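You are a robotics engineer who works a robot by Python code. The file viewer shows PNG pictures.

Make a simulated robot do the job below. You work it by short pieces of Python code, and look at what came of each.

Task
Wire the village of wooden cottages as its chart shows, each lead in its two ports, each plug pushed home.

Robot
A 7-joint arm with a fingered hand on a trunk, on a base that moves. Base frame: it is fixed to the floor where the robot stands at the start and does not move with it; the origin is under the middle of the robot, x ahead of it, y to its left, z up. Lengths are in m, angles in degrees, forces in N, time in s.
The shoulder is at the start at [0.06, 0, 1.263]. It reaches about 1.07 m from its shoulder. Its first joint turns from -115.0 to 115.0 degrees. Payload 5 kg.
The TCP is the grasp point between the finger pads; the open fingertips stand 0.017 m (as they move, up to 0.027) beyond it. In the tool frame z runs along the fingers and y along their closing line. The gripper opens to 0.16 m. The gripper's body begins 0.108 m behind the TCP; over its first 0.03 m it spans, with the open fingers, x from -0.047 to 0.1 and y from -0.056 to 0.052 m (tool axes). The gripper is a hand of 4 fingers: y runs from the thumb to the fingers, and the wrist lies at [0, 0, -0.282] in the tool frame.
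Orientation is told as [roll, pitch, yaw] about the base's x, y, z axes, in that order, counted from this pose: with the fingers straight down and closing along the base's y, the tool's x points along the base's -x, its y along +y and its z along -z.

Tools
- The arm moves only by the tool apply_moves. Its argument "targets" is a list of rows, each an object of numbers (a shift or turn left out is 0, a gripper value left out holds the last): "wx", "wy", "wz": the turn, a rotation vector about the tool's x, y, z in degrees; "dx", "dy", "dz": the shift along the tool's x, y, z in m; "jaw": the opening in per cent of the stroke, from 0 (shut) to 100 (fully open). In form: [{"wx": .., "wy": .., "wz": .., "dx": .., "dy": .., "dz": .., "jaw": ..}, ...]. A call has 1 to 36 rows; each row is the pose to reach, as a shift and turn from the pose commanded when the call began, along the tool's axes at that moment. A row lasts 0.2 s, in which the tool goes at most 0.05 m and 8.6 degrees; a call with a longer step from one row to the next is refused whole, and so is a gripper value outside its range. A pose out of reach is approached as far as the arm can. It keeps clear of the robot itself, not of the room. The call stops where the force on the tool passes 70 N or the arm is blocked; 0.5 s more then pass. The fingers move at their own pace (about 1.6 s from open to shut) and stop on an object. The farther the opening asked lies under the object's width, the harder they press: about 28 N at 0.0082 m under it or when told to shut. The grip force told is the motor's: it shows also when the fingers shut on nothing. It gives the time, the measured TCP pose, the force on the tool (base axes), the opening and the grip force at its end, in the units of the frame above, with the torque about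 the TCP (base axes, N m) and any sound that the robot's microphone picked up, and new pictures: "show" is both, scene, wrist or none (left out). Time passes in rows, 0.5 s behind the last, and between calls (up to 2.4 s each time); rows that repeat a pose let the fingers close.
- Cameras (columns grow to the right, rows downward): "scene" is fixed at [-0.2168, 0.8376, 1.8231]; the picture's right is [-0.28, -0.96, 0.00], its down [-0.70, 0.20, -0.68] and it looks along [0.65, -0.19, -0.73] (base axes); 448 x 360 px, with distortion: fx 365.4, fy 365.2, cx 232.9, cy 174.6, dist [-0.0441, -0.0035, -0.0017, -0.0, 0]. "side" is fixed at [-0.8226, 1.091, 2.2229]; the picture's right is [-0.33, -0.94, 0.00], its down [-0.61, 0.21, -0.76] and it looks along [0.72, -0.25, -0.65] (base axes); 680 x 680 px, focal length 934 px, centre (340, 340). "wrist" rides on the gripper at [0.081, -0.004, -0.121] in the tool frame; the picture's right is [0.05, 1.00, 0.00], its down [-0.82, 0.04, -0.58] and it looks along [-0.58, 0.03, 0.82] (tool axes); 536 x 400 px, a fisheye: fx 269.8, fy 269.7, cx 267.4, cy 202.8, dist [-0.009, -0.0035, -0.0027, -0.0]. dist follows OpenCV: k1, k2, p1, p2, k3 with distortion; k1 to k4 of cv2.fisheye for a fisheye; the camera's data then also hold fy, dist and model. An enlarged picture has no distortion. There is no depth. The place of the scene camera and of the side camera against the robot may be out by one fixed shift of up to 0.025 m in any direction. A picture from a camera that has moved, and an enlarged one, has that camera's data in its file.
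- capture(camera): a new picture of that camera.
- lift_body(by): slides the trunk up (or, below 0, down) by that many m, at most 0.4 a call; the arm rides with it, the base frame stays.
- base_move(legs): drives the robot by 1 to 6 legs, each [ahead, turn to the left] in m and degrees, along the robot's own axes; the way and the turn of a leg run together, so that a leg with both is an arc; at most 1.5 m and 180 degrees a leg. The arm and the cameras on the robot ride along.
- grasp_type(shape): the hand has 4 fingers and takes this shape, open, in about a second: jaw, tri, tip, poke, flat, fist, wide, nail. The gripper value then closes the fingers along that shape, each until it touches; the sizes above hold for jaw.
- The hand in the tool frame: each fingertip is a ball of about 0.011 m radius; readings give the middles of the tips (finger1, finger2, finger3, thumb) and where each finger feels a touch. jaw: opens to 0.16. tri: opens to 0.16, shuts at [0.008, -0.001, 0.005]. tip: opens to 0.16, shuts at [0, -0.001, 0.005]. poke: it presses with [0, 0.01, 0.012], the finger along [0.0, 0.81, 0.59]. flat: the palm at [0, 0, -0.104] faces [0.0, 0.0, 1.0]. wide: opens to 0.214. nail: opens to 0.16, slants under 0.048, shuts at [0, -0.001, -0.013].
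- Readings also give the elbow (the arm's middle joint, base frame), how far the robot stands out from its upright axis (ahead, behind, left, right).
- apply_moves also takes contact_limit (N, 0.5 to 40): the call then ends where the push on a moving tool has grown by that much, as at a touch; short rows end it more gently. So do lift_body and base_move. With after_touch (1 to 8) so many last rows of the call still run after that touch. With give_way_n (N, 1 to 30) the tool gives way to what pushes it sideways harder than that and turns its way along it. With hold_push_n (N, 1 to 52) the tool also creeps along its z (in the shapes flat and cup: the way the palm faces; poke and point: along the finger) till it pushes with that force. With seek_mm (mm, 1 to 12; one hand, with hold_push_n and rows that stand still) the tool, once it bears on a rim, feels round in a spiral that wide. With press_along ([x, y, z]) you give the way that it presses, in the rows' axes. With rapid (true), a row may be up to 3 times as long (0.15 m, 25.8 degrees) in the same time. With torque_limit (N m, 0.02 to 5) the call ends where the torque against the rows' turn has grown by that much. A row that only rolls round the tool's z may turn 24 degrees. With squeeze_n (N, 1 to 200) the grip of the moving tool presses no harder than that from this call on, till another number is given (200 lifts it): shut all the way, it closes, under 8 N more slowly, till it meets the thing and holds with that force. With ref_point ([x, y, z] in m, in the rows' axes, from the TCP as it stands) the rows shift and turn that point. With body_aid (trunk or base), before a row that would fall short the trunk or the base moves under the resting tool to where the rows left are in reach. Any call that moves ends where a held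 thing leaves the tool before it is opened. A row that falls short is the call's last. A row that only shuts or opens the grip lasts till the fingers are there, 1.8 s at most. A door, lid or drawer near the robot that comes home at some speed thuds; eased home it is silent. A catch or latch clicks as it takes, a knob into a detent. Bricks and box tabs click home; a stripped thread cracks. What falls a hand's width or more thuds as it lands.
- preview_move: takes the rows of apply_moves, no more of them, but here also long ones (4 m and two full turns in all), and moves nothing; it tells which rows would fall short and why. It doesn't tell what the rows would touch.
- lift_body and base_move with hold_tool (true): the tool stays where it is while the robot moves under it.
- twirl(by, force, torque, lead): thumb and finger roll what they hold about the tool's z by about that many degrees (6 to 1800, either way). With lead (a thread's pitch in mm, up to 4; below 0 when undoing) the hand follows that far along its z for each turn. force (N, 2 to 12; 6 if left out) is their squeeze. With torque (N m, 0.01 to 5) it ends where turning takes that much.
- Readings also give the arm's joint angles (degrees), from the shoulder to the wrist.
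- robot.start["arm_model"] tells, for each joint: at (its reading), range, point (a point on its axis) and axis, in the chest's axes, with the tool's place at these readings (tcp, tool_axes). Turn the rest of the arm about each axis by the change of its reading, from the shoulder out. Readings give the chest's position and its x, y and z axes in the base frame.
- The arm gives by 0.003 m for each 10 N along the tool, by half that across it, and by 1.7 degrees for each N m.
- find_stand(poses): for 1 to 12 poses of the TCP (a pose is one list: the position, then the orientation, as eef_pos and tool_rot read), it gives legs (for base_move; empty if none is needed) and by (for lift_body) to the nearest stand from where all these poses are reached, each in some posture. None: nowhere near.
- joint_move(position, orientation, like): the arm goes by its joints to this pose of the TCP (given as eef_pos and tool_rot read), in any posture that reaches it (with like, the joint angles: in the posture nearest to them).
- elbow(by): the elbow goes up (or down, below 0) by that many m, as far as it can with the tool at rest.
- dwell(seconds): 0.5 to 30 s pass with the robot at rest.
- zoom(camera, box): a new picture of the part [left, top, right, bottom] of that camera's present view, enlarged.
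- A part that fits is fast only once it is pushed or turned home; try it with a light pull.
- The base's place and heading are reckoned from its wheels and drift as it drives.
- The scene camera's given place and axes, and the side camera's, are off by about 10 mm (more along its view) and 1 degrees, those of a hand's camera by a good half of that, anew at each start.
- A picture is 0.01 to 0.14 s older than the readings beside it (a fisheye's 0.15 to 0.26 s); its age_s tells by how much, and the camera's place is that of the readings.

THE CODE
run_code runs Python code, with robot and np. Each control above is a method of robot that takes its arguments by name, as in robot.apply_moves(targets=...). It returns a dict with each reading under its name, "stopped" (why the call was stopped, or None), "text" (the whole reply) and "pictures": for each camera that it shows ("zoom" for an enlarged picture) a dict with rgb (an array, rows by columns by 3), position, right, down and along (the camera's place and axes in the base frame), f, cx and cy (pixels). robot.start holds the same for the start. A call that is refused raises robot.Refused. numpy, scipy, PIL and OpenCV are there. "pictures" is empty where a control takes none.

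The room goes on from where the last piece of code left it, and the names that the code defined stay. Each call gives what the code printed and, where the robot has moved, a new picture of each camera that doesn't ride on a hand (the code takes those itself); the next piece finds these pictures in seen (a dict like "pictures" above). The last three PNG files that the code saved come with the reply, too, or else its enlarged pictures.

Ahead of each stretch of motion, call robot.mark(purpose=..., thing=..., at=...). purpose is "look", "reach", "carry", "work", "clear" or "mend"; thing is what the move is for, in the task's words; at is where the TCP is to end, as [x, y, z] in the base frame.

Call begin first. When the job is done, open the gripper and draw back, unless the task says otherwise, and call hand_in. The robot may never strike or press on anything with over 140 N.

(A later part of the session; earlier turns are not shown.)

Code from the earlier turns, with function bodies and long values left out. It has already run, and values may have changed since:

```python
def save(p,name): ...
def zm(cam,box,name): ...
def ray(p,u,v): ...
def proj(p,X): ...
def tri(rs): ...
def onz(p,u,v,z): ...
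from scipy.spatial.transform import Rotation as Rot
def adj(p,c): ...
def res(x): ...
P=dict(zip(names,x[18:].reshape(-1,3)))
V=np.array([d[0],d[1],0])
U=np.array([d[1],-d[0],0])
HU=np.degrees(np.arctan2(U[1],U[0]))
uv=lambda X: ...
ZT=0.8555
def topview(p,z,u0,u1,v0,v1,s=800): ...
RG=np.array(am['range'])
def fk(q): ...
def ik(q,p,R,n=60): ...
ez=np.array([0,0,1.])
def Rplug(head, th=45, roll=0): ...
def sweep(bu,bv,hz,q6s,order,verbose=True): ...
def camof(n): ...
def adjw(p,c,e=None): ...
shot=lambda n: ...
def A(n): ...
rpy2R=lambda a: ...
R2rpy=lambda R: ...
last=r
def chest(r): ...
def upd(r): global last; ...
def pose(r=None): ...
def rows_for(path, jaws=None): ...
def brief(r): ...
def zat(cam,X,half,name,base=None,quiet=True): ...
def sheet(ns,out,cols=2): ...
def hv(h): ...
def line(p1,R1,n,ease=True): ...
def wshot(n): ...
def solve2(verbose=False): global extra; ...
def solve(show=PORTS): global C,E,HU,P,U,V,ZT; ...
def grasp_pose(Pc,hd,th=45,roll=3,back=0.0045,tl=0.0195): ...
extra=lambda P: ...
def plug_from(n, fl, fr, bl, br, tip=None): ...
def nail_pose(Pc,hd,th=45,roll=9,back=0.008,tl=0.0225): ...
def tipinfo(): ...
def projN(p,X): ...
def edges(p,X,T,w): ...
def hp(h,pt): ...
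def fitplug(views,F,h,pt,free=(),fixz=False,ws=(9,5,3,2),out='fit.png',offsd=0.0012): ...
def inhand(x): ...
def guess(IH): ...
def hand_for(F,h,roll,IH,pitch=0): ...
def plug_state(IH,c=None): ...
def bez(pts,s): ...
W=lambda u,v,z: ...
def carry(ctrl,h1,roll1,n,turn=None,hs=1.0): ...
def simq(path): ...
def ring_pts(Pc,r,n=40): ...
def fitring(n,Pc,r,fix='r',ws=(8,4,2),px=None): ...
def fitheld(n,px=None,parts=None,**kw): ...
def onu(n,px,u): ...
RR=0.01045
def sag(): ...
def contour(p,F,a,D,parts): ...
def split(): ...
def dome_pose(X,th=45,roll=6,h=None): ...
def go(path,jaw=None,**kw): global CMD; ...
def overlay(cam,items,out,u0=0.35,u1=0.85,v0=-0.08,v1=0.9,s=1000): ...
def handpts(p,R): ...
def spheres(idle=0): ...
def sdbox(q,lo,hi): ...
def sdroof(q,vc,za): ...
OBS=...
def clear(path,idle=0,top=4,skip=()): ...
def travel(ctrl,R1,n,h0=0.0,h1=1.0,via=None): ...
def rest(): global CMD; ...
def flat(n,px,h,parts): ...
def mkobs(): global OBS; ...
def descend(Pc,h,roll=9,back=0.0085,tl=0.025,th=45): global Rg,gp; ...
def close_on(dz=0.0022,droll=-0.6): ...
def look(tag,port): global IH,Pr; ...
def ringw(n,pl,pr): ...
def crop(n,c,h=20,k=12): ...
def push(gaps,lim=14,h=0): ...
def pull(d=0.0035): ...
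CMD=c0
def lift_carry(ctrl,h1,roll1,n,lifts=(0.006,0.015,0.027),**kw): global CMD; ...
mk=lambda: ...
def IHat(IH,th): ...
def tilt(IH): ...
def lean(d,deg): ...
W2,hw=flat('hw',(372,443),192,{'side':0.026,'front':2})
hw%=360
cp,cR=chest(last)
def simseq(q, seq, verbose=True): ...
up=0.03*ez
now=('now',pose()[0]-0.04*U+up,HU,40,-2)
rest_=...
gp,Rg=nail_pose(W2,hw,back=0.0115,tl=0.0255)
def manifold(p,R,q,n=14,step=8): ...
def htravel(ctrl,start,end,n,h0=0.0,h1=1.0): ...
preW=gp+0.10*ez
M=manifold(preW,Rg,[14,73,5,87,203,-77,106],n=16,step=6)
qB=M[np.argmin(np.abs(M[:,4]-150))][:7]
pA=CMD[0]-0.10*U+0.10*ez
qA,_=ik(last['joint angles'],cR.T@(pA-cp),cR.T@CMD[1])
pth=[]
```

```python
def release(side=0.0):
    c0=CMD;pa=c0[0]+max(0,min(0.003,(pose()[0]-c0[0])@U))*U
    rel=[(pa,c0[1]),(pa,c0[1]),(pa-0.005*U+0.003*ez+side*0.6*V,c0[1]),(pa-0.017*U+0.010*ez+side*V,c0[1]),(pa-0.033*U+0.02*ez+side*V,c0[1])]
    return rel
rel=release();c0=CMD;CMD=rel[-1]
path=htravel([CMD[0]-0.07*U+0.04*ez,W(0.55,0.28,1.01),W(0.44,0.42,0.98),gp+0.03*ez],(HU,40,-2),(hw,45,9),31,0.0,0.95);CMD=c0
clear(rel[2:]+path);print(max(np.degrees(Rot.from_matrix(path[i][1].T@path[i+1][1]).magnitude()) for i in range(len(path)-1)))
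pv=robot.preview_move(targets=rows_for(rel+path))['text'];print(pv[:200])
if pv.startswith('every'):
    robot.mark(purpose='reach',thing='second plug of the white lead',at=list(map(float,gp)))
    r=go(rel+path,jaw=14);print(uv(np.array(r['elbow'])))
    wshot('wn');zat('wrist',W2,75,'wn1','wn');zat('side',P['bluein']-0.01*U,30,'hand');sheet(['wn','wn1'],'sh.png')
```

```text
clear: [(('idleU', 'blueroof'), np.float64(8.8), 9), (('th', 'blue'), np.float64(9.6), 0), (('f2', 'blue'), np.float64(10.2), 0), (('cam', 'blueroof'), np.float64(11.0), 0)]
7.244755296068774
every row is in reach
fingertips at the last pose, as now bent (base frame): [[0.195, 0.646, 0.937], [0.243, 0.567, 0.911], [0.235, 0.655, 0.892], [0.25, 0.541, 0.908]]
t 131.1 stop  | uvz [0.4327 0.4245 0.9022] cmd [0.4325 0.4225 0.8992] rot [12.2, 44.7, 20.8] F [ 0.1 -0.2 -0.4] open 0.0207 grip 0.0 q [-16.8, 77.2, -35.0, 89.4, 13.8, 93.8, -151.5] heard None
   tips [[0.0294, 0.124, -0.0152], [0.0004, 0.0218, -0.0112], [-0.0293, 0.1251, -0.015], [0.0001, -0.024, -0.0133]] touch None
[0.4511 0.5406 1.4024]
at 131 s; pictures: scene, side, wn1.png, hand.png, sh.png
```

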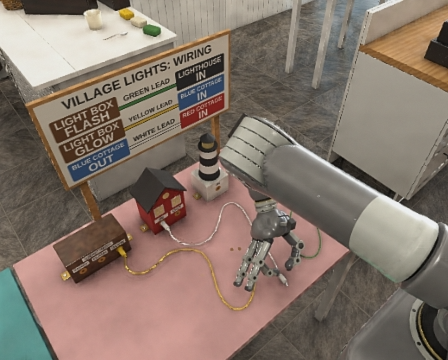

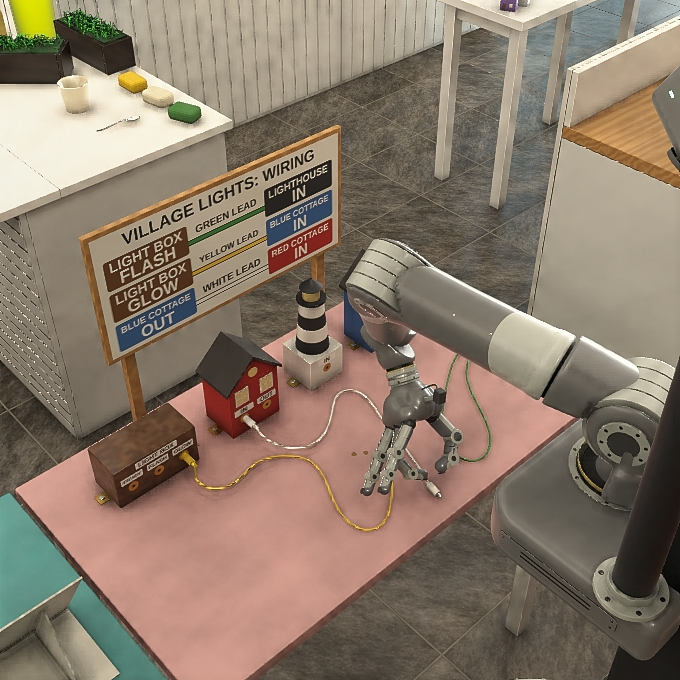

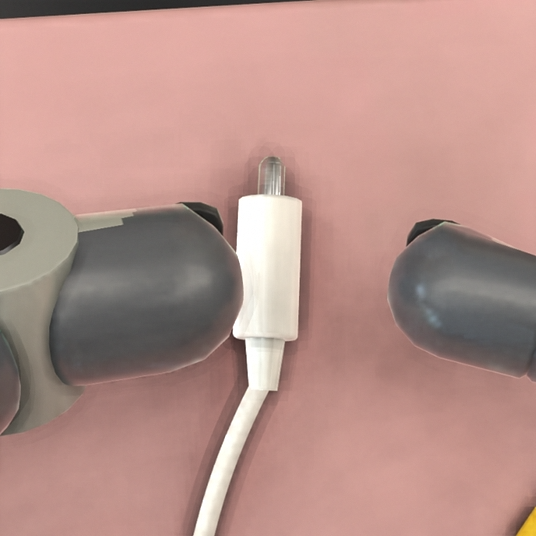

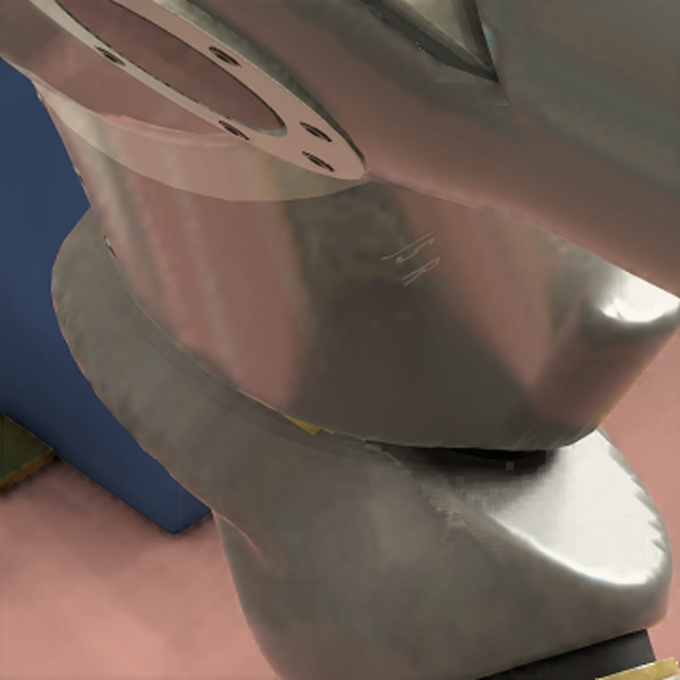

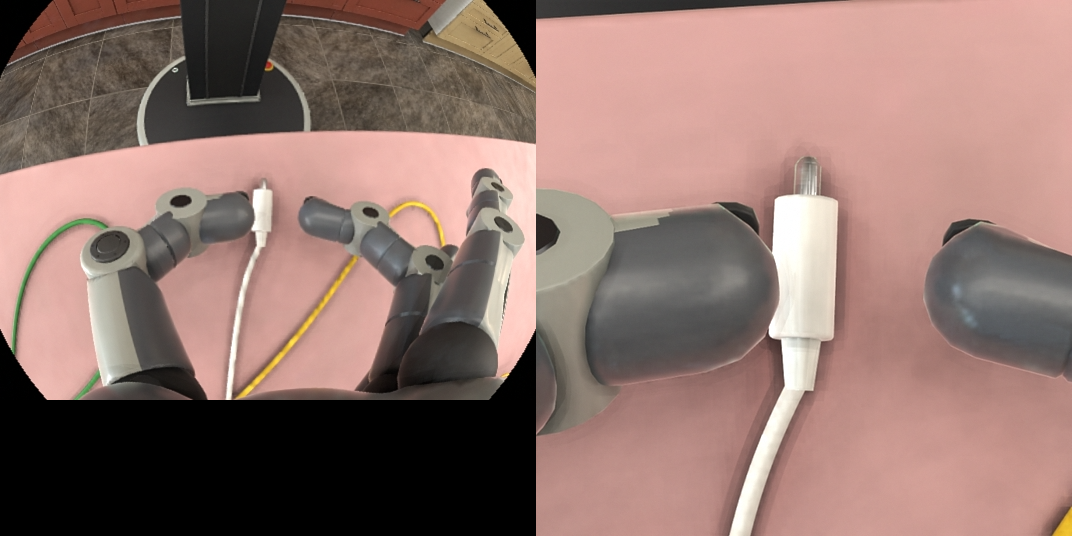

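```python
W2,hw=flat('wn1',(270,198),192.4,{'segs':[(0.001,0.008,(1,-1)),(0.022,0.027,(1,-1))],'front':1,'rear':1});print(uv(W2),hw)
IHy=(np.array([0.0113,-0.0009,0.0097]),np.array([0.8352,0.0,0.5499]))
for th in(26,30,34):
  for roll in(-2,-5):
    print(th,roll,end=' ');clear([hand_for(P['blueout']-0.0075*U,HU,roll,IHat(IHy,th))],1,top=3)
for th in(36,40):
  for roll in(0,-3):
    print('seated',th,roll,end=' ');clear([hand_for(P['blueout'],HU,roll,IHat(IHy,th))],1,top=3)
```

```text
fit [0.2226, 0.55263, 0.86586, 192.18718, 0.00956] sd [0.     0.     0.0001 0.1198 0.1006] cost 9.7 53
[0.4317 0.4222 0.8659] 192.18717813474768
26 -2   clear: [(('cam', 'blueroof'), np.float64(-4.5), 0), (('idleL', 'table'), np.float64(8.5), 0), (('th', 'blue'), np.float64(15.4), 0)]
26 -5   clear: [(('cam', 'blueroof'), np.float64(0.8), 0), (('idleL', 'table'), np.float64(3.5), 0), (('th', 'blue'), np.float64(15.4), 0)]
30 -2   clear: [(('cam', 'blueroof'), np.float64(-3.1), 0), (('idleL', 'table'), np.float64(6.8), 0), (('th', 'blue'), np.float64(16.3), 0)]
30 -5   clear: [(('idleL', 'table'), np.float64(1.9), 0), (('cam', 'blueroof'), np.float64(2.2), 0), (('th', 'blue'), np.float64(16.3), 0)]
34 -2   clear: [(('cam', 'blueroof'), np.float64(2.8), 0), (('idleL', 'table'), np.float64(5.3), 0), (('th', 'blue'), np.float64(17.3), 0)]
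34 -5   clear: [(('idleL', 'table'), np.float64(0.4), 0), (('cam', 'blueroof'), np.float64(7.0), 0), (('th', 'blue'), np.float64(17.3), 0)]
seated 36 0   clear: [(('cam', 'blueroof'), np.float64(-1.3), 0), (('idleL', 'table'), np.float64(7.9), 0), (('th', 'blue'), np.float64(10.2), 0)]
seated 36 -3   clear: [(('cam', 'blueroof'), np.float64(2.9), 0), (('idleL', 'table'), np.float64(2.9), 0), (('th', 'blue'), np.float64(10.2), 0)]
seated 40 0   clear: [(('idleL', 'table'), np.float64(6.5), 0), (('cam', 'blueroof'), np.float64(7.7), 0), (('th', 'blue'), np.float64(11.1), 0)]
seated 40 -3   clear: [(('idleL', 'table'), np.float64(1.5), 0), (('cam', 'blueroof'), np.float64(10.5), 0), (('th', 'blue'), np.float64(11.1), 0)]
at 131 s; pictures: fit.png
```

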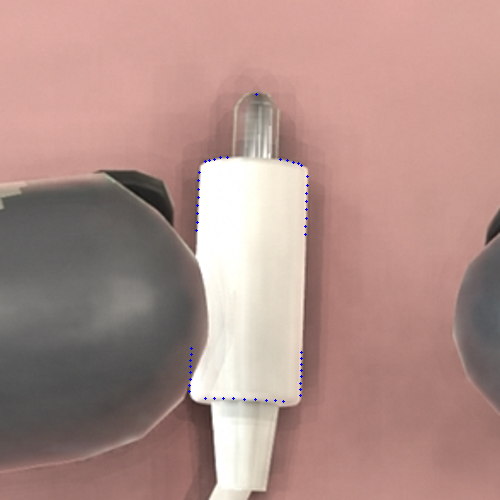

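```python
r=descend(W2,hw,back=0.0115,tl=0.0252)
wshot('wo');zat('wrist',W2,75,'wo1','wo')
t_=np.radians(34);IH=(np.array([0.0113,-0.0012,0.0097]),np.array([np.cos(t_),0,np.sin(t_)]))
tgt=P['blueout']-0.021*U;tgt[2]=0.8987
mk=lambda:lift_carry([W(0.44,0.40,0.98),W(0.56,0.20,0.98),W(0.66,0.148,0.92),tgt],HU,-2,27,hs=0.94,turn=HU-hw)
path=mk();clear(path[3:],0.55,top=5);simq(path)
print('max turn',max(np.degrees(Rot.from_matrix(path[i][1].T@path[i+1][1]).magnitude()) for i in range(len(path)-1)))
print(robot.preview_move(targets=rows_for(path))['text'][:200])
```

```text
t 133.5 stop stopped in row 8: the force on the tool changed by as much a | uvz [0.4328 0.4205 0.8676] cmd [0.4336 0.422  0.8612] rot [12.0, 44.7, 20.7] F [-0.9  0.1  1. ] open 0.0208 grip 0.0 q [-15.5, 81.7, -34.0, 85.6, 15.9, 92.2, -150.6] heard None
   tips [[0.0294, 0.124, -0.0152], [0.0004, 0.0218, -0.0112], [-0.0293, 0.1251, -0.015], [0.0001, -0.024, -0.0133]] touch [None, None, None, [-0.0079, -0.0244, -0.002]]
 tips z-ZT [np.float64(0.0578), np.float64(0.0195), np.float64(0.0165), np.float64(0.014)]
 touch z-ZT [None, None, None, np.float64(0.0004)]
over planned -0.0016
  clear: [(('idleL', 'table'), np.float64(12.3), 26), (('cam', 'blueroof'), np.float64(14.0), 26), (('f2', 'blue'), np.float64(30.9), 26), (('th', 'blue'), np.float64(31.3), 26), (('th', 'table'), np.float64(36.0), 0)]
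end q [ -6.  93. -63.  80. 106.  73. -24.] min [ -16.   73.  -63.   80.   15.   73. -152.] max [  7.  93. -34.  93. 107. 110. -24.] maxstep [2. 2. 2. 2. 7. 5. 9.]
max turn 8.337203236499757
every row is in reach
fingertips at the last pose, as now bent (base frame): [[0.708, 0.316, 0.922], [0.645, 0.4, 0.906], [0.662, 0.295, 0.889], [0.625, 0.441, 0.91]]
at 134 s; pictures: scene, side, wo.png, wo1.png
```

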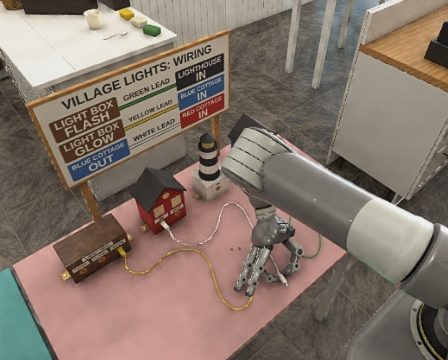

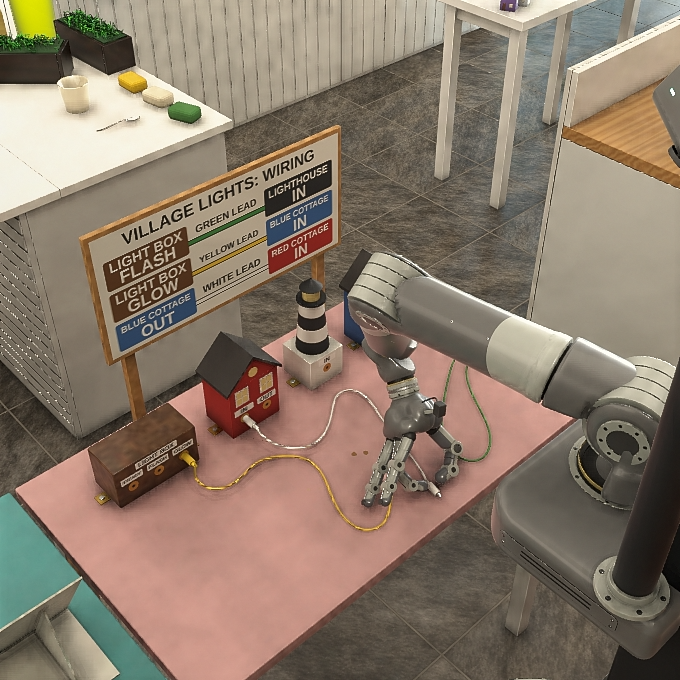

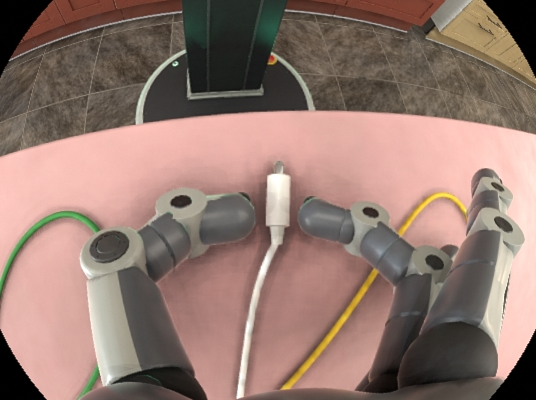

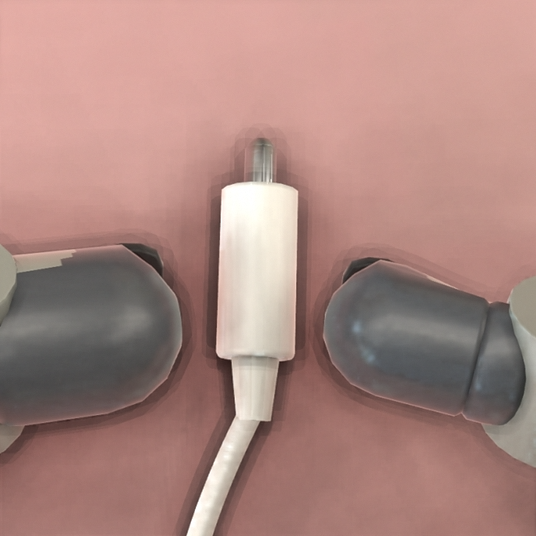

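```python
def close_on(dz=0.0022,droll=-0.6,dl=0):
    p,R=CMD;piv=p+R@np.array([-0.0074,-0.0247,-0.0027]);a=R@np.array([np.sqrt(.5),0,np.sqrt(.5)])
    Rr=Rot.from_rotvec(-a*np.radians(droll)).as_matrix();c=(piv+Rr@(p-piv)-dz*ez+dl*np.cross(ez,a),Rr@R)
    r=go([c]*3,jaw=[14,0,0],squeeze_n=5);tipinfo()
    return 0.003<r['opening']<0.011
ok=close_on(0.0022,-0.5,-0.0015)
if ok:
    path=mk()
    robot.mark(purpose='carry',thing='white lead plug to blue cottage OUT',at=list(map(float,path[-1][0])))
    r=go(path,jaw=0,squeeze_n=7);tipinfo()
    wshot('wp');zat('wrist',guess(IH)[0]-0.002*U,60,'wp1','wp');sheet(['wp','wp1'],'sh.png');print(proj(A('wp1'),P['blueout']),proj(A('wp1'),guess(IH)[0]))
```

```text
t 135.4 stop  | uvz [0.4346 0.4231 0.8656] cmd [0.4339 0.4236 0.8652] rot [12.6, 44.5, 20.9] F [-0.1 -1.1  6.2] open 0.006 grip 5.1 q [-15.4, 81.7, -33.7, 85.5, 16.1, 92.1, -150.7] heard None
   tips [[0.03, 0.1095, -0.0034], [-0.0001, 0.0115, -0.0119], [-0.0296, 0.1171, -0.0088], [-0.0003, -0.0185, -0.0144]] touch [None, [-0.0026, 0.0047, -0.0041], [-0.036, 0.1151, -0.0018], [-0.0053, -0.0126, -0.0034]]
 tips z-ZT [np.float64(0.0466), np.float64(0.0162), np.float64(0.0098), np.float64(0.0131)]
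 touch z-ZT [None, np.float64(0.008), np.float64(0.0001), np.float64(0.0029)]
t 141.9 stop  | uvz [0.7557 0.1435 0.898 ] cmd [0.7556 0.1461 0.9004] rot [-2.5, 33.5, -157.3] F [-0.3 -0.8 -0.4] open 0.0035 grip 3.2 q [-5.5, 92.4, -62.1, 79.2, 105.6, 71.7, -23.5] heard None
   tips [[0.0304, 0.1048, -0.0009], [0.0007, 0.0114, -0.0111], [-0.0309, 0.1058, -0.0007], [0.0003, -0.0169, -0.0139]] touch [None, [-0.0051, 0.0036, -0.0023], None, [-0.0049, -0.0091, -0.0018]]
 tips z-ZT [np.float64(0.0523), np.float64(0.0478), np.float64(0.0183), np.float64(0.0509)]
 touch z-ZT [None, np.float64(0.0376), None, np.float64(0.0377)]
[257.4748  94.1845] [266.8075 260.4157]
at 142 s; pictures: scene, side, wp.png, wp1.png, sh.png
```

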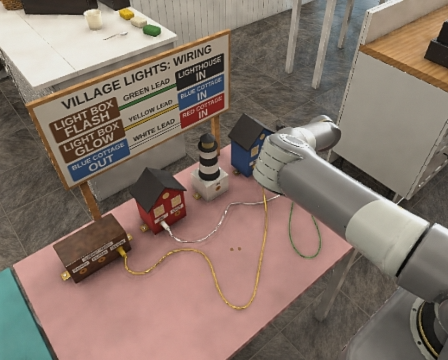

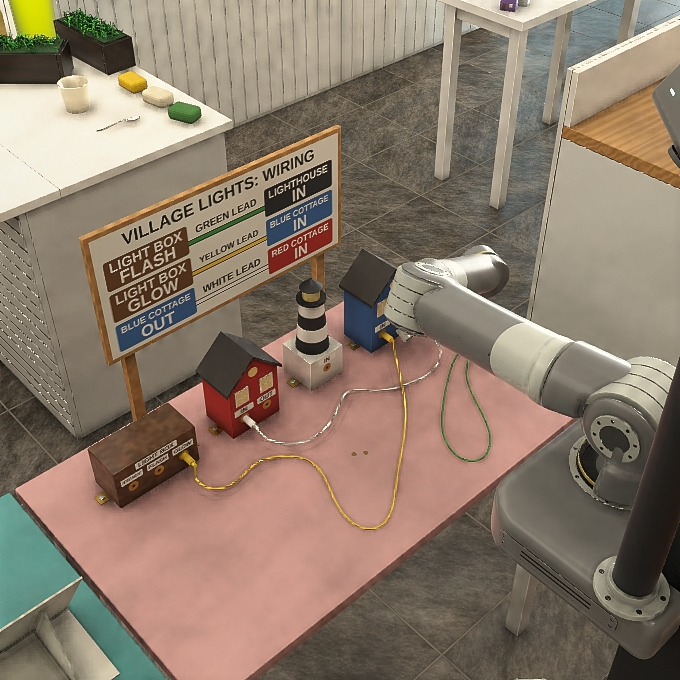

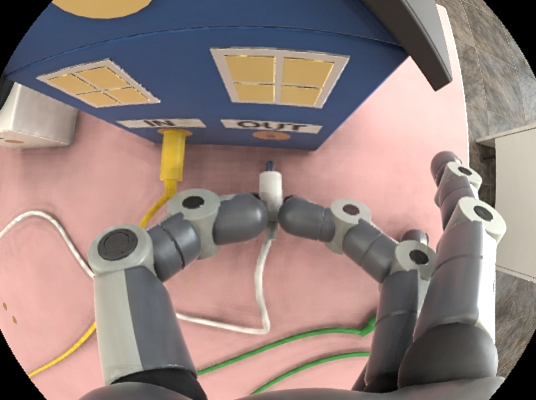

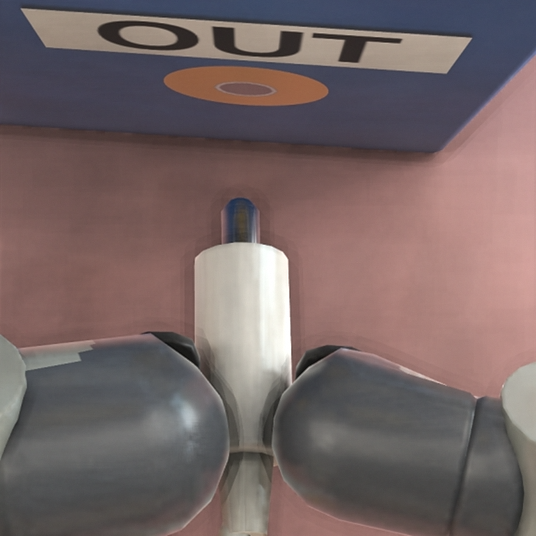

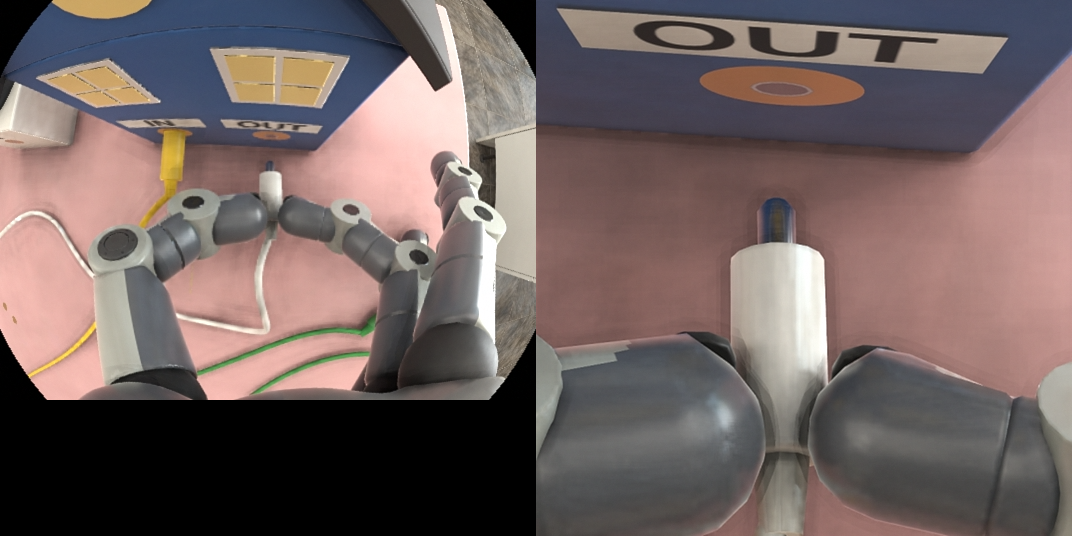

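```python
F,h,pt=guess(IH);o,d=ray(A('wp1'),242,258);F=o+d*((F-o)@d+0.004)
for p0_ in(-8,-15,-22):
    x=fitplug([('wp1',{'side':0.013,'front':1,'rear':(-25,25)})],F,h+2,p0_,ws=(12,8,4,2))
    print(uv(x[:3]),x[3]-HU)
IH=inhand(x)
Pr,_,px=fitring('wp1',P['blueout'],RR,px=(246,85));ringw('wp1',(163.5,79),(328.5,91))
p_,R_=pose();print('touch mid',uv(p_+R_@((np.array(last['touch'][1])+last['touch'][3])/2)),'axis at 18',uv(x[:3]-0.018*hp(*x[3:5])))
```

```text
fit [0.65535, 0.43352, 0.88893, 27.8049, -6.32424] sd [0.0001 0.0001 0.0003 0.281  1.3344] cost 10.4 42
[0.7716 0.1486 0.8889] 5.218413654249424
fit [0.65503, 0.43333, 0.88735, 27.56849, -15.11218] sd [0.0001 0.0001 0.0004 0.2889 0.644 ] cost 6.1 42
[0.7712 0.1485 0.8874] 4.982005533980946
fit [0.65504, 0.43334, 0.88729, 27.56147, -15.03708] sd [0.0001 0.0001 0.0004 0.287  0.6695] cost 6.8 42
[0.7712 0.1485 0.8873] 4.974987523620474
in hand: front [ 0.0071 -0.0042  0.0177] axis [ 0.6592 -0.0492  0.7503] tilt 48.7 yaw -2.8
wp1 ring [0.792  0.1493 0.8986] r 0.01045 px [245.93  87.33] cost 1.4
ring by size [0.7921 0.1493 0.8992] by height [0.7923 0.1493 0.8983]
touch mid [0.7503 0.1461 0.897 ] axis at 18 [0.7539 0.147  0.892 ]
at 142 s; pictures: fit.png
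```

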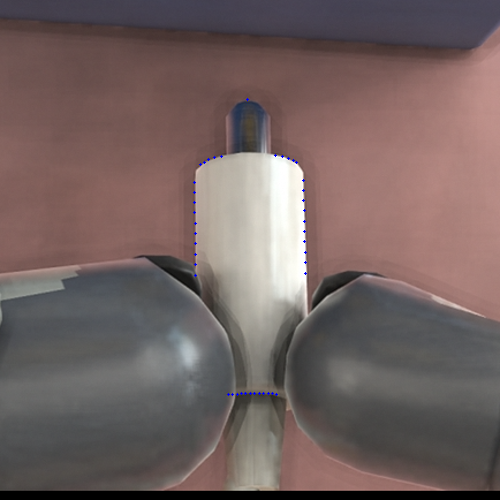

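```python
rest();ROLL=0;Pr=W(0.792,0.1493,0.8987)
path=line(*hand_for(Pr-0.015*U,HU,ROLL,IH),5);clear(path+[hand_for(Pr,HU,ROLL,IH)],1)
r=go(path,jaw=0,squeeze_n=18);tipinfo()
held2={'side':0.013,'front':1,'rear':(-25,25)}
def look(tag,parts=None):
    global IH
    wshot(tag);F=guess(IH)[0]
    zat('wrist',F-0.004*U,58,tag+'1',tag)
    x=fitheld(tag+'1',None,parts=parts,out=None);IH=inhand(x)
    print(' plug front',uv(x[:3]),'head',round(x[3]-HU,1),'pitch',round(x[4],1),'| tip',uv(x[:3]+0.0094*hp(*x[3:5])),'port px',proj(A(tag+'1'),Pr).round(1))
    sheet([tag+'1','_'+tag+'1'],'sh.png');return x
x=look('wq',held2);fitring('wq1',Pr,RR)
```

```text
clear: [(('idleL', 'table'), np.float64(4.5), 0), (('th', 'blue'), np.float64(14.3), 5), (('f2', 'blue'), np.float64(16.0), 5), (('cam', 'blueroof'), np.float64(18.9), 0)]
t 143.4 stop  | uvz [0.7585 0.1456 0.9044] cmd [0.7588 0.1459 0.9051] rot [0.4, 48.2, -160.1] F [ 0.2  0.2 -1. ] open 0.0032 grip 8.4 q [-8.8, 93.0, -57.2, 88.8, 129.5, 72.0, -40.1] heard None
   tips [[0.0301, 0.0956, 0.0039], [0.0007, 0.0114, -0.0111], [-0.0296, 0.0945, 0.0049], [0.0003, -0.0169, -0.0139]] touch [None, [-0.0047, 0.004, -0.0016], None, [-0.0064, -0.009, -0.0022]]
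 tips z-ZT [np.float64(0.0653), np.float64(0.053), np.float64(0.0201), np.float64(0.0544)]
 touch z-ZT [None, np.float64(0.0426), None, np.float64(0.0416)]
fit [0.65969, 0.43489, 0.89852, 22.31824, -3.11807] sd [0.0001 0.0001 0.0003 0.2476 0.5024] cost 6.3 42
in hand: front [ 0.0073 -0.0035  0.0169] axis [ 0.6244 -0.0476  0.7797] tilt 51.3 yaw -2.7
 plug front [0.7761 0.1482 0.8985] head -0.3 pitch -3.1 | tip [0.7855 0.1481 0.898 ] port px [260.  133.4]
wq1 ring [0.7922 0.1485 0.8987] r 0.01045 px [265.73 131.95] cost 4.9
at 143 s; pictures: scene, side, wq.png, wq1.png, sh.png
```

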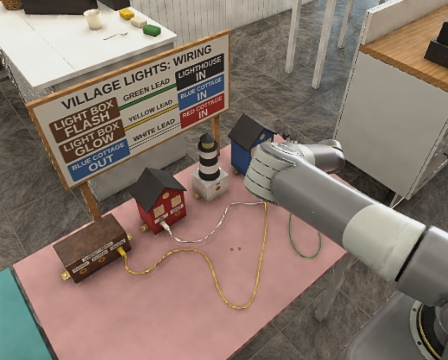

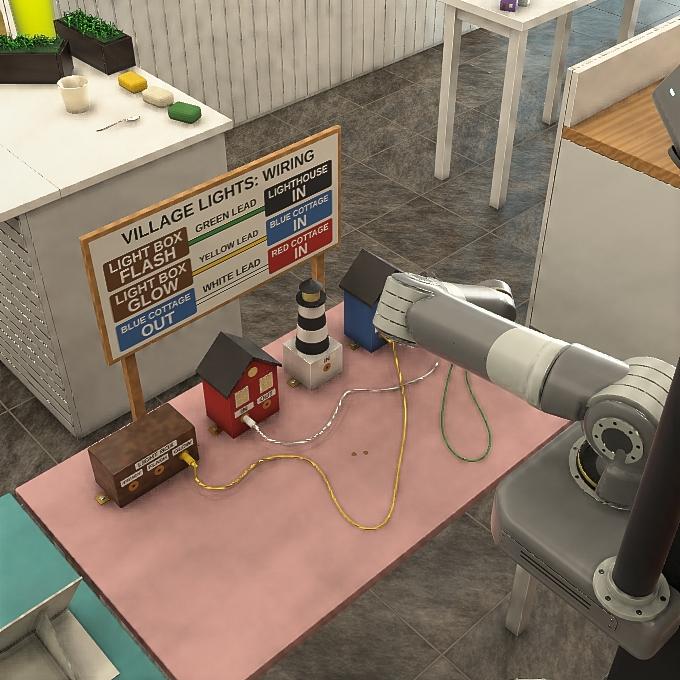

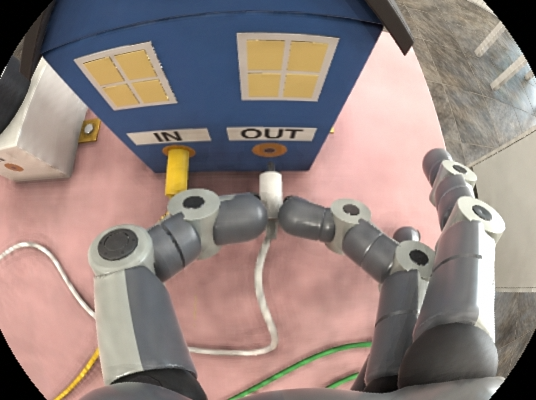

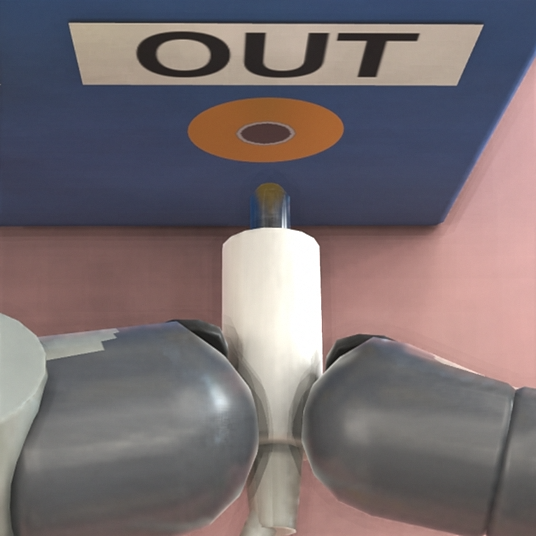

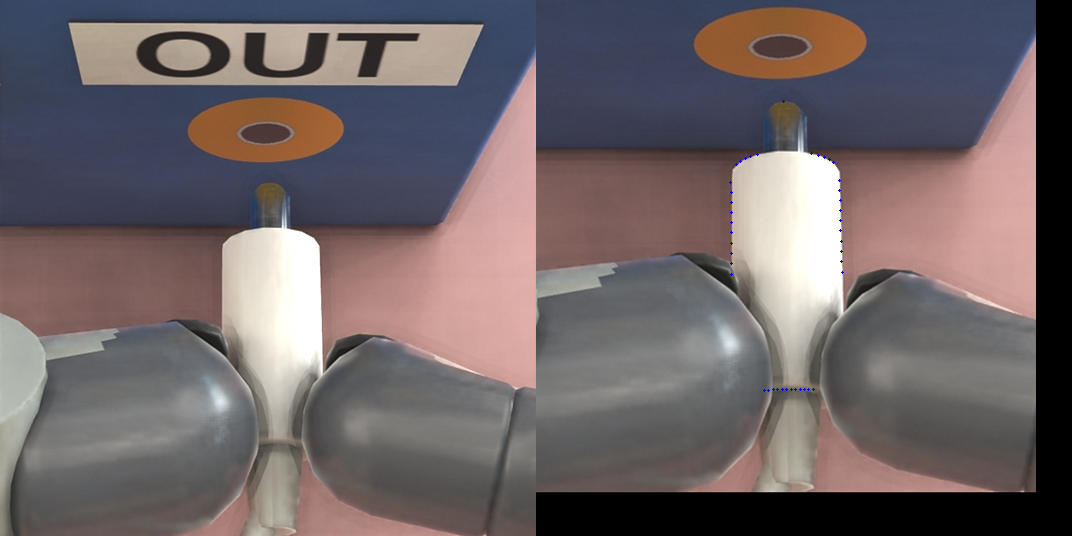

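```python
rest();Pr=W(0.7922,0.1485,0.8987)
robot.mark(purpose='work',thing='white lead plug: push home in blue cottage OUT',at=list(map(float,hand_for(Pr,HU,ROLL,IH)[0])))
def push(gaps,lim=15,h=0):
    r=go([hand_for(Pr-g*U,HU+h,ROLL,IH) for g in gaps],jaw=0,squeeze_n=28,contact_limit=lim);tipinfo();split()
    print('gap by hand',round((Pr-guess(IH)[0])@U,4));return r
r=push([0.014,0.011,0.008,0.005,0.002,-0.001,-0.004,-0.0065,-0.009])
wshot('wr');zat('wrist',Pr-0.02*U,58,'wr1','wr')
if r.get('heard')=='snap':
    F=uv(np.array(r['wrist_force']))[0];d=(4.0-F)/2000
    print('pull',pull(d));wshot('ws');zat('wrist',Pr-0.02*U,58,'ws1','ws');sheet(['wr1','ws1'],'sh.png')
```

```text
t 145.4 stop  | uvz [0.776  0.1448 0.9036] cmd [0.7833 0.1459 0.9036] rot [-0.2, 50.6, -160.6] F [-12.    1.7  -0.3] open 0.0026 grip 27.8 q [-7.9, 93.9, -57.0, 85.7, 132.1, 71.0, -39.8] heard snap
   tips [[0.0301, 0.0956, 0.0039], [0.0007, 0.0114, -0.0111], [-0.0296, 0.0945, 0.0049], [0.0003, -0.0169, -0.0139]] touch [None, [-0.006, 0.0041, -0.002], None, [-0.0052, -0.0089, -0.0025]]
 tips z-ZT [np.float64(0.0648), np.float64(0.0517), np.float64(0.018), np.float64(0.0533)]
 touch z-ZT [None, np.float64(0.0408), None, np.float64(0.0418)]
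 F [-11.95   1.72  -0.3 ] T [-0.015  0.017 -0.02 ] idle Fu~ -0.2
gap by hand -0.0017
t 146.6 stop  | uvz [0.7764 0.1461 0.9036] cmd [0.7753 0.1459 0.9036] rot [-0.3, 50.9, -160.5] F [ 0.9 -1.3  0.5] open 0.0009 grip 12.2 q [-8.1, 93.8, -56.8, 86.4, 132.5, 71.7, -40.6] heard None
   tips [[0.0297, 0.0923, 0.005], [0.0007, 0.0114, -0.0111], [-0.0305, 0.0918, 0.0051], [0.0003, -0.0169, -0.0128]] touch [None, [-0.0053, 0.0034, -0.0015], None, [-0.0049, -0.0092, -0.001]]
pull 0.9476893241955198
at 147 s; pictures: scene, side, ws.png, ws1.png, sh.png
```

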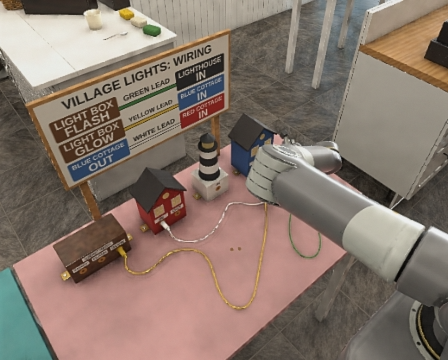

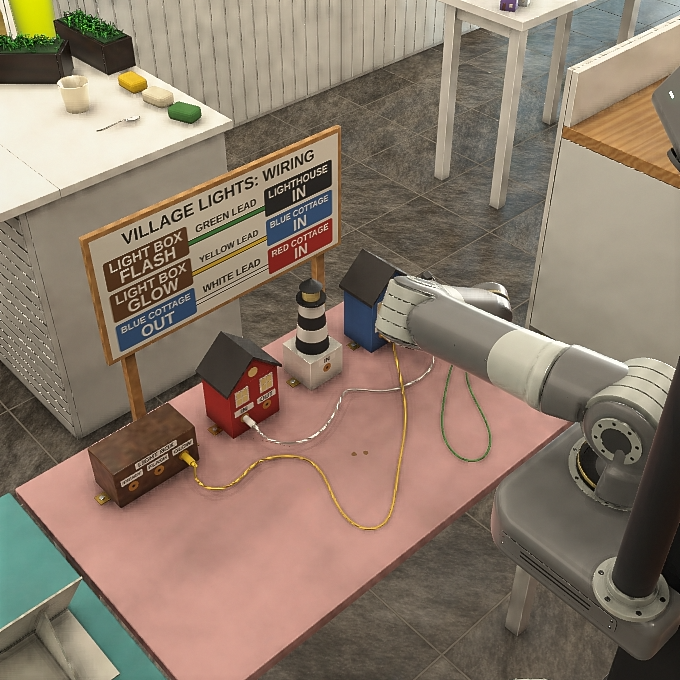

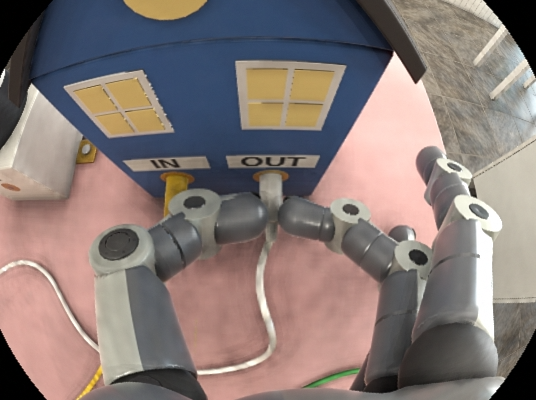

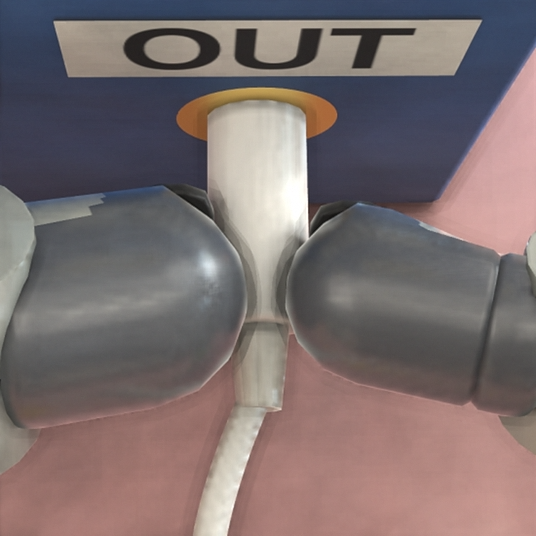

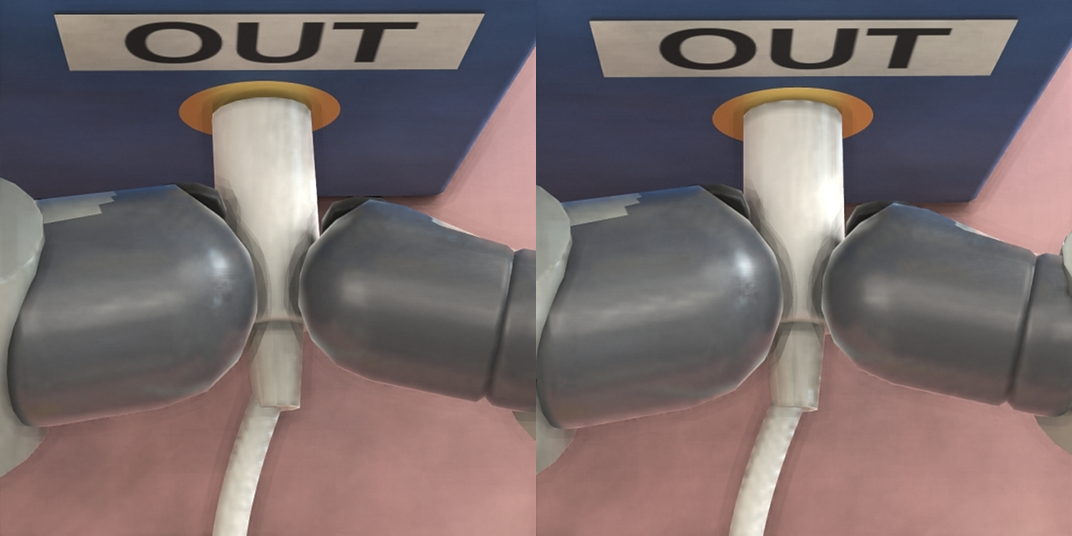

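```python
print(OBS.keys(), uv(CMD[0]), uv(pose()[0]))
robot.mark(purpose='work',thing='white plug in blue cottage OUT: light pull to check',at=[float(x) for x in CMD[0]-0.002*U])
p_before=pose()[0]
print('pull',pull(0.002)); print(uv(pose()[0])-uv(p_before))
```

```text
dict_keys(['blue', 'blueroof', 'lh', 'tower', 'red', 'redroof', 'box', 'table']) [0.7753 0.1459 0.9036] [0.7764 0.1461 0.9036]
t 147.5 stop  | uvz [0.7762 0.1466 0.9035] cmd [0.7733 0.1459 0.9036] rot [-0.4, 50.9, -160.7] F [ 4.9 -0.9  0.2] open 0.0004 grip 28.4 q [-8.1, 93.8, -56.8, 86.5, 132.5, 71.9, -40.8] heard None
   tips [[0.0301, 0.0948, 0.0055], [0.0007, 0.0114, -0.0111], [-0.0301, 0.0943, 0.0043], [0.0003, -0.0169, -0.0128]] touch [None, [-0.0058, 0.0036, -0.0007], None, [-0.0049, -0.0085, -0.0011]]
pull 4.852853662690302
[-0.0002  0.0005 -0.0001]
at 148 s; pictures: scene, side
```

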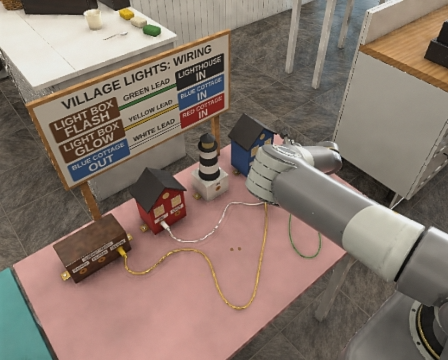

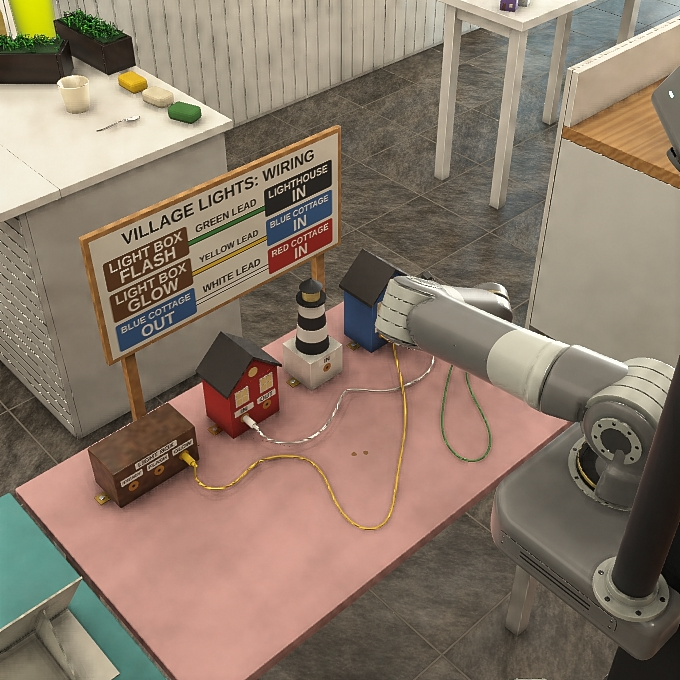

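```python
c0=CMD;rel=release(0.0);CMD=rel[-1]
gp1,Rg1=nail_pose(P['g1'],-25.5,back=0.0115,tl=0.0255)
hov=gp1+0.035*ez
print(uv(rel[-1][0]),uv(hov))
tr=travel([W(0.70,0.14,0.95),W(0.675,0.07,0.945),hov],Rg1,11,0.0,0.95)
CMD=c0
path=rel+tr
clear(path,0,5);simq(path)
for p,R in path:print(uv(p),uv(p+R@np.array([0,-.074,-.058])))
print(robot.preview_move(targets=rows_for(path))['text'])
zat('side',W(0.66,0.13,ZT),70,'s_g')
```

```text
[0.7432 0.1459 0.9236] [0.6725 0.0532 0.9042]
  clear: [(('th', 'blue'), np.float64(12.1), 0), (('f2', 'blue'), np.float64(14.4), 0), (('idleL', 'table'), np.float64(18.0), 0), (('cam', 'blueroof'), np.float64(36.0), 0), (('th', 'table'), np.float64(38.1), 15)]
end q [-13.  86. -50.  94. 149.  19.  -9.] min [-16.  85. -58.  86. 131.  19. -45.] max [ -8.  94. -50. 103. 149.  78.  -9.] maxstep [2. 1. 2. 4. 2. 8. 5.]
[0.7762 0.1459 0.9036] [0.7345 0.222  0.9399]
[0.7762 0.1459 0.9036] [0.7345 0.222  0.9399]
[0.7712 0.1459 0.9066] [0.7295 0.222  0.9429]
[0.7592 0.1459 0.9136] [0.7175 0.222  0.9499]
[0.7432 0.1459 0.9236] [0.7015 0.222  0.9599]
[0.7359 0.1443 0.9278] [0.6983 0.2225 0.964 ]
[0.7267 0.1403 0.9325] [0.6948 0.2211 0.9686]
[0.7166 0.1333 0.9367] [0.6916 0.2166 0.9725]
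[0.7063 0.1231 0.9394] [0.6895 0.2086 0.9746]
[0.6968 0.1105 0.9398] [0.6888 0.1976 0.9743]
[0.6887 0.0967 0.9377] [0.6897 0.1845 0.9713]
[0.6823 0.0832 0.9332] [0.6921 0.1709 0.9656]
[0.6777 0.0715 0.9266] [0.6957 0.1583 0.9578]
[0.6747 0.0626 0.9187] [0.7    0.148  0.9488]
[0.6732 0.0565 0.9108] [0.7044 0.1403 0.9399]
[0.6725 0.0532 0.9042] [0.7043 0.1368 0.9331]
every row is in reach
fingertips at the last pose, as now bent (base frame): [[0.583, 0.215, 0.938], [0.588, 0.303, 0.915], [0.541, 0.228, 0.897], [0.599, 0.329, 0.911]]
at 148 s; pictures: scene, side, s_g.png
```

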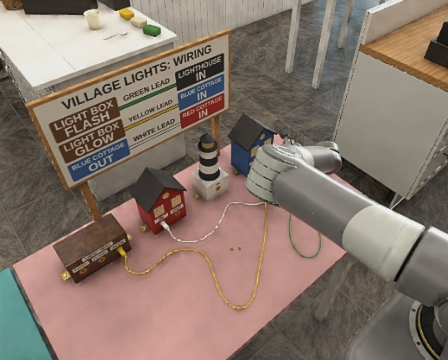

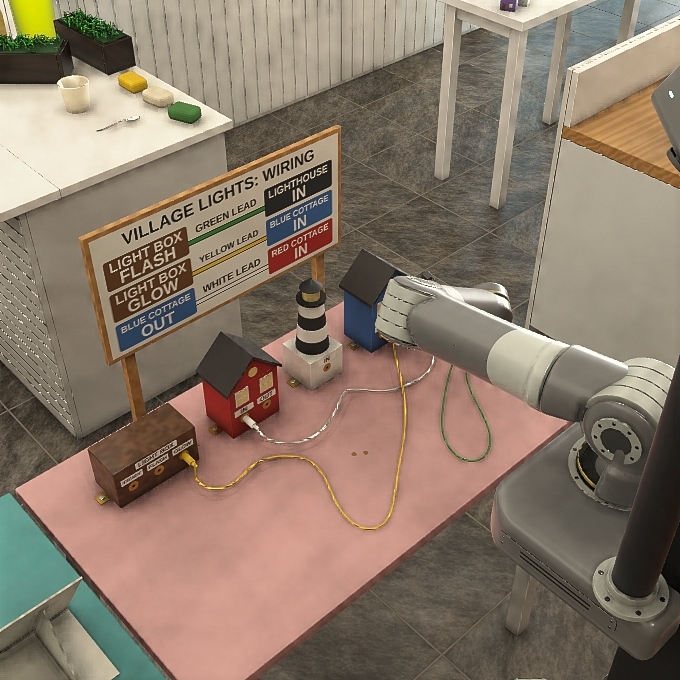

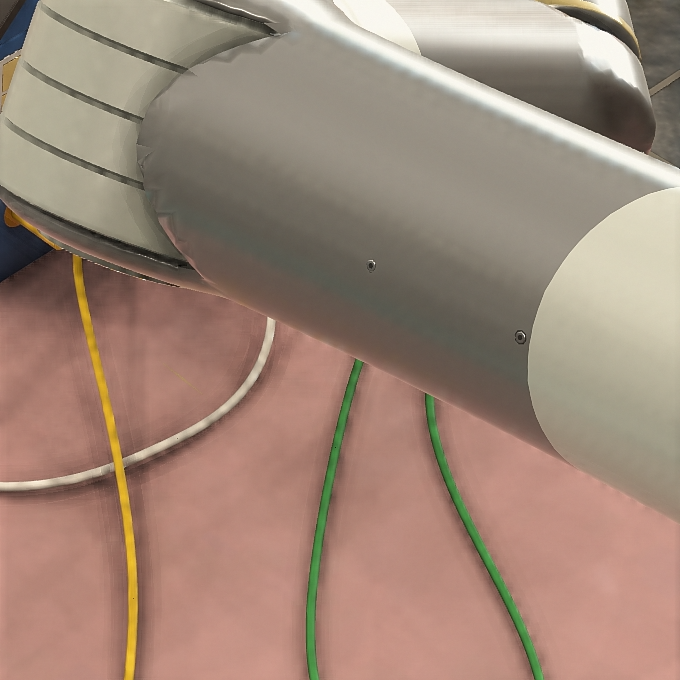

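```python
robot.mark(purpose='clear',thing='white plug in blue cottage OUT',at=[float(x) for x in rel[-1][0]])
r=go(rel,jaw=14,squeeze_n=5)
robot.mark(purpose='reach',thing='green lead, first plug',at=[float(x) for x in hov])
r=go(tr,jaw=14)
wshot('wt');zat('wrist',P['g1'],75,'wt1','wt')
print(proj(A('wt1'),P['g1']+0.0142*hv(-25.5)))
```

```text
t 149.0 stop  | uvz [0.7444 0.1472 0.9245] cmd [0.7432 0.1459 0.9236] rot [-0.2, 51.0, -160.6] F [-0.8 -0.5 -0.2] open 0.0232 grip 0.1 q [-9.8, 91.4, -57.4, 94.0, 130.3, 77.3, -44.5] heard None
   tips [[0.0298, 0.1225, -0.0142], [-0.0009, 0.0223, -0.0121], [-0.0305, 0.1222, -0.0143], [-0.0004, -0.0238, -0.0149]] touch None
t 151.7 stop  | uvz [0.673  0.0557 0.9055] cmd [0.6725 0.0532 0.9042] rot [13.0, 44.1, 163.6] F [-0.   0.8  0. ] open 0.0234 grip 0.0 q [-14.3, 87.3, -51.6, 93.2, 146.7, 19.0, -3.9] heard None
   tips [[0.0293, 0.1243, -0.0145], [-0.0009, 0.0223, -0.0121], [-0.031, 0.1243, -0.0148], [-0.0004, -0.0238, -0.0149]] touch None
[273.4048 199.2633]
at 152 s; pictures: scene, side, wt.png, wt1.png
```

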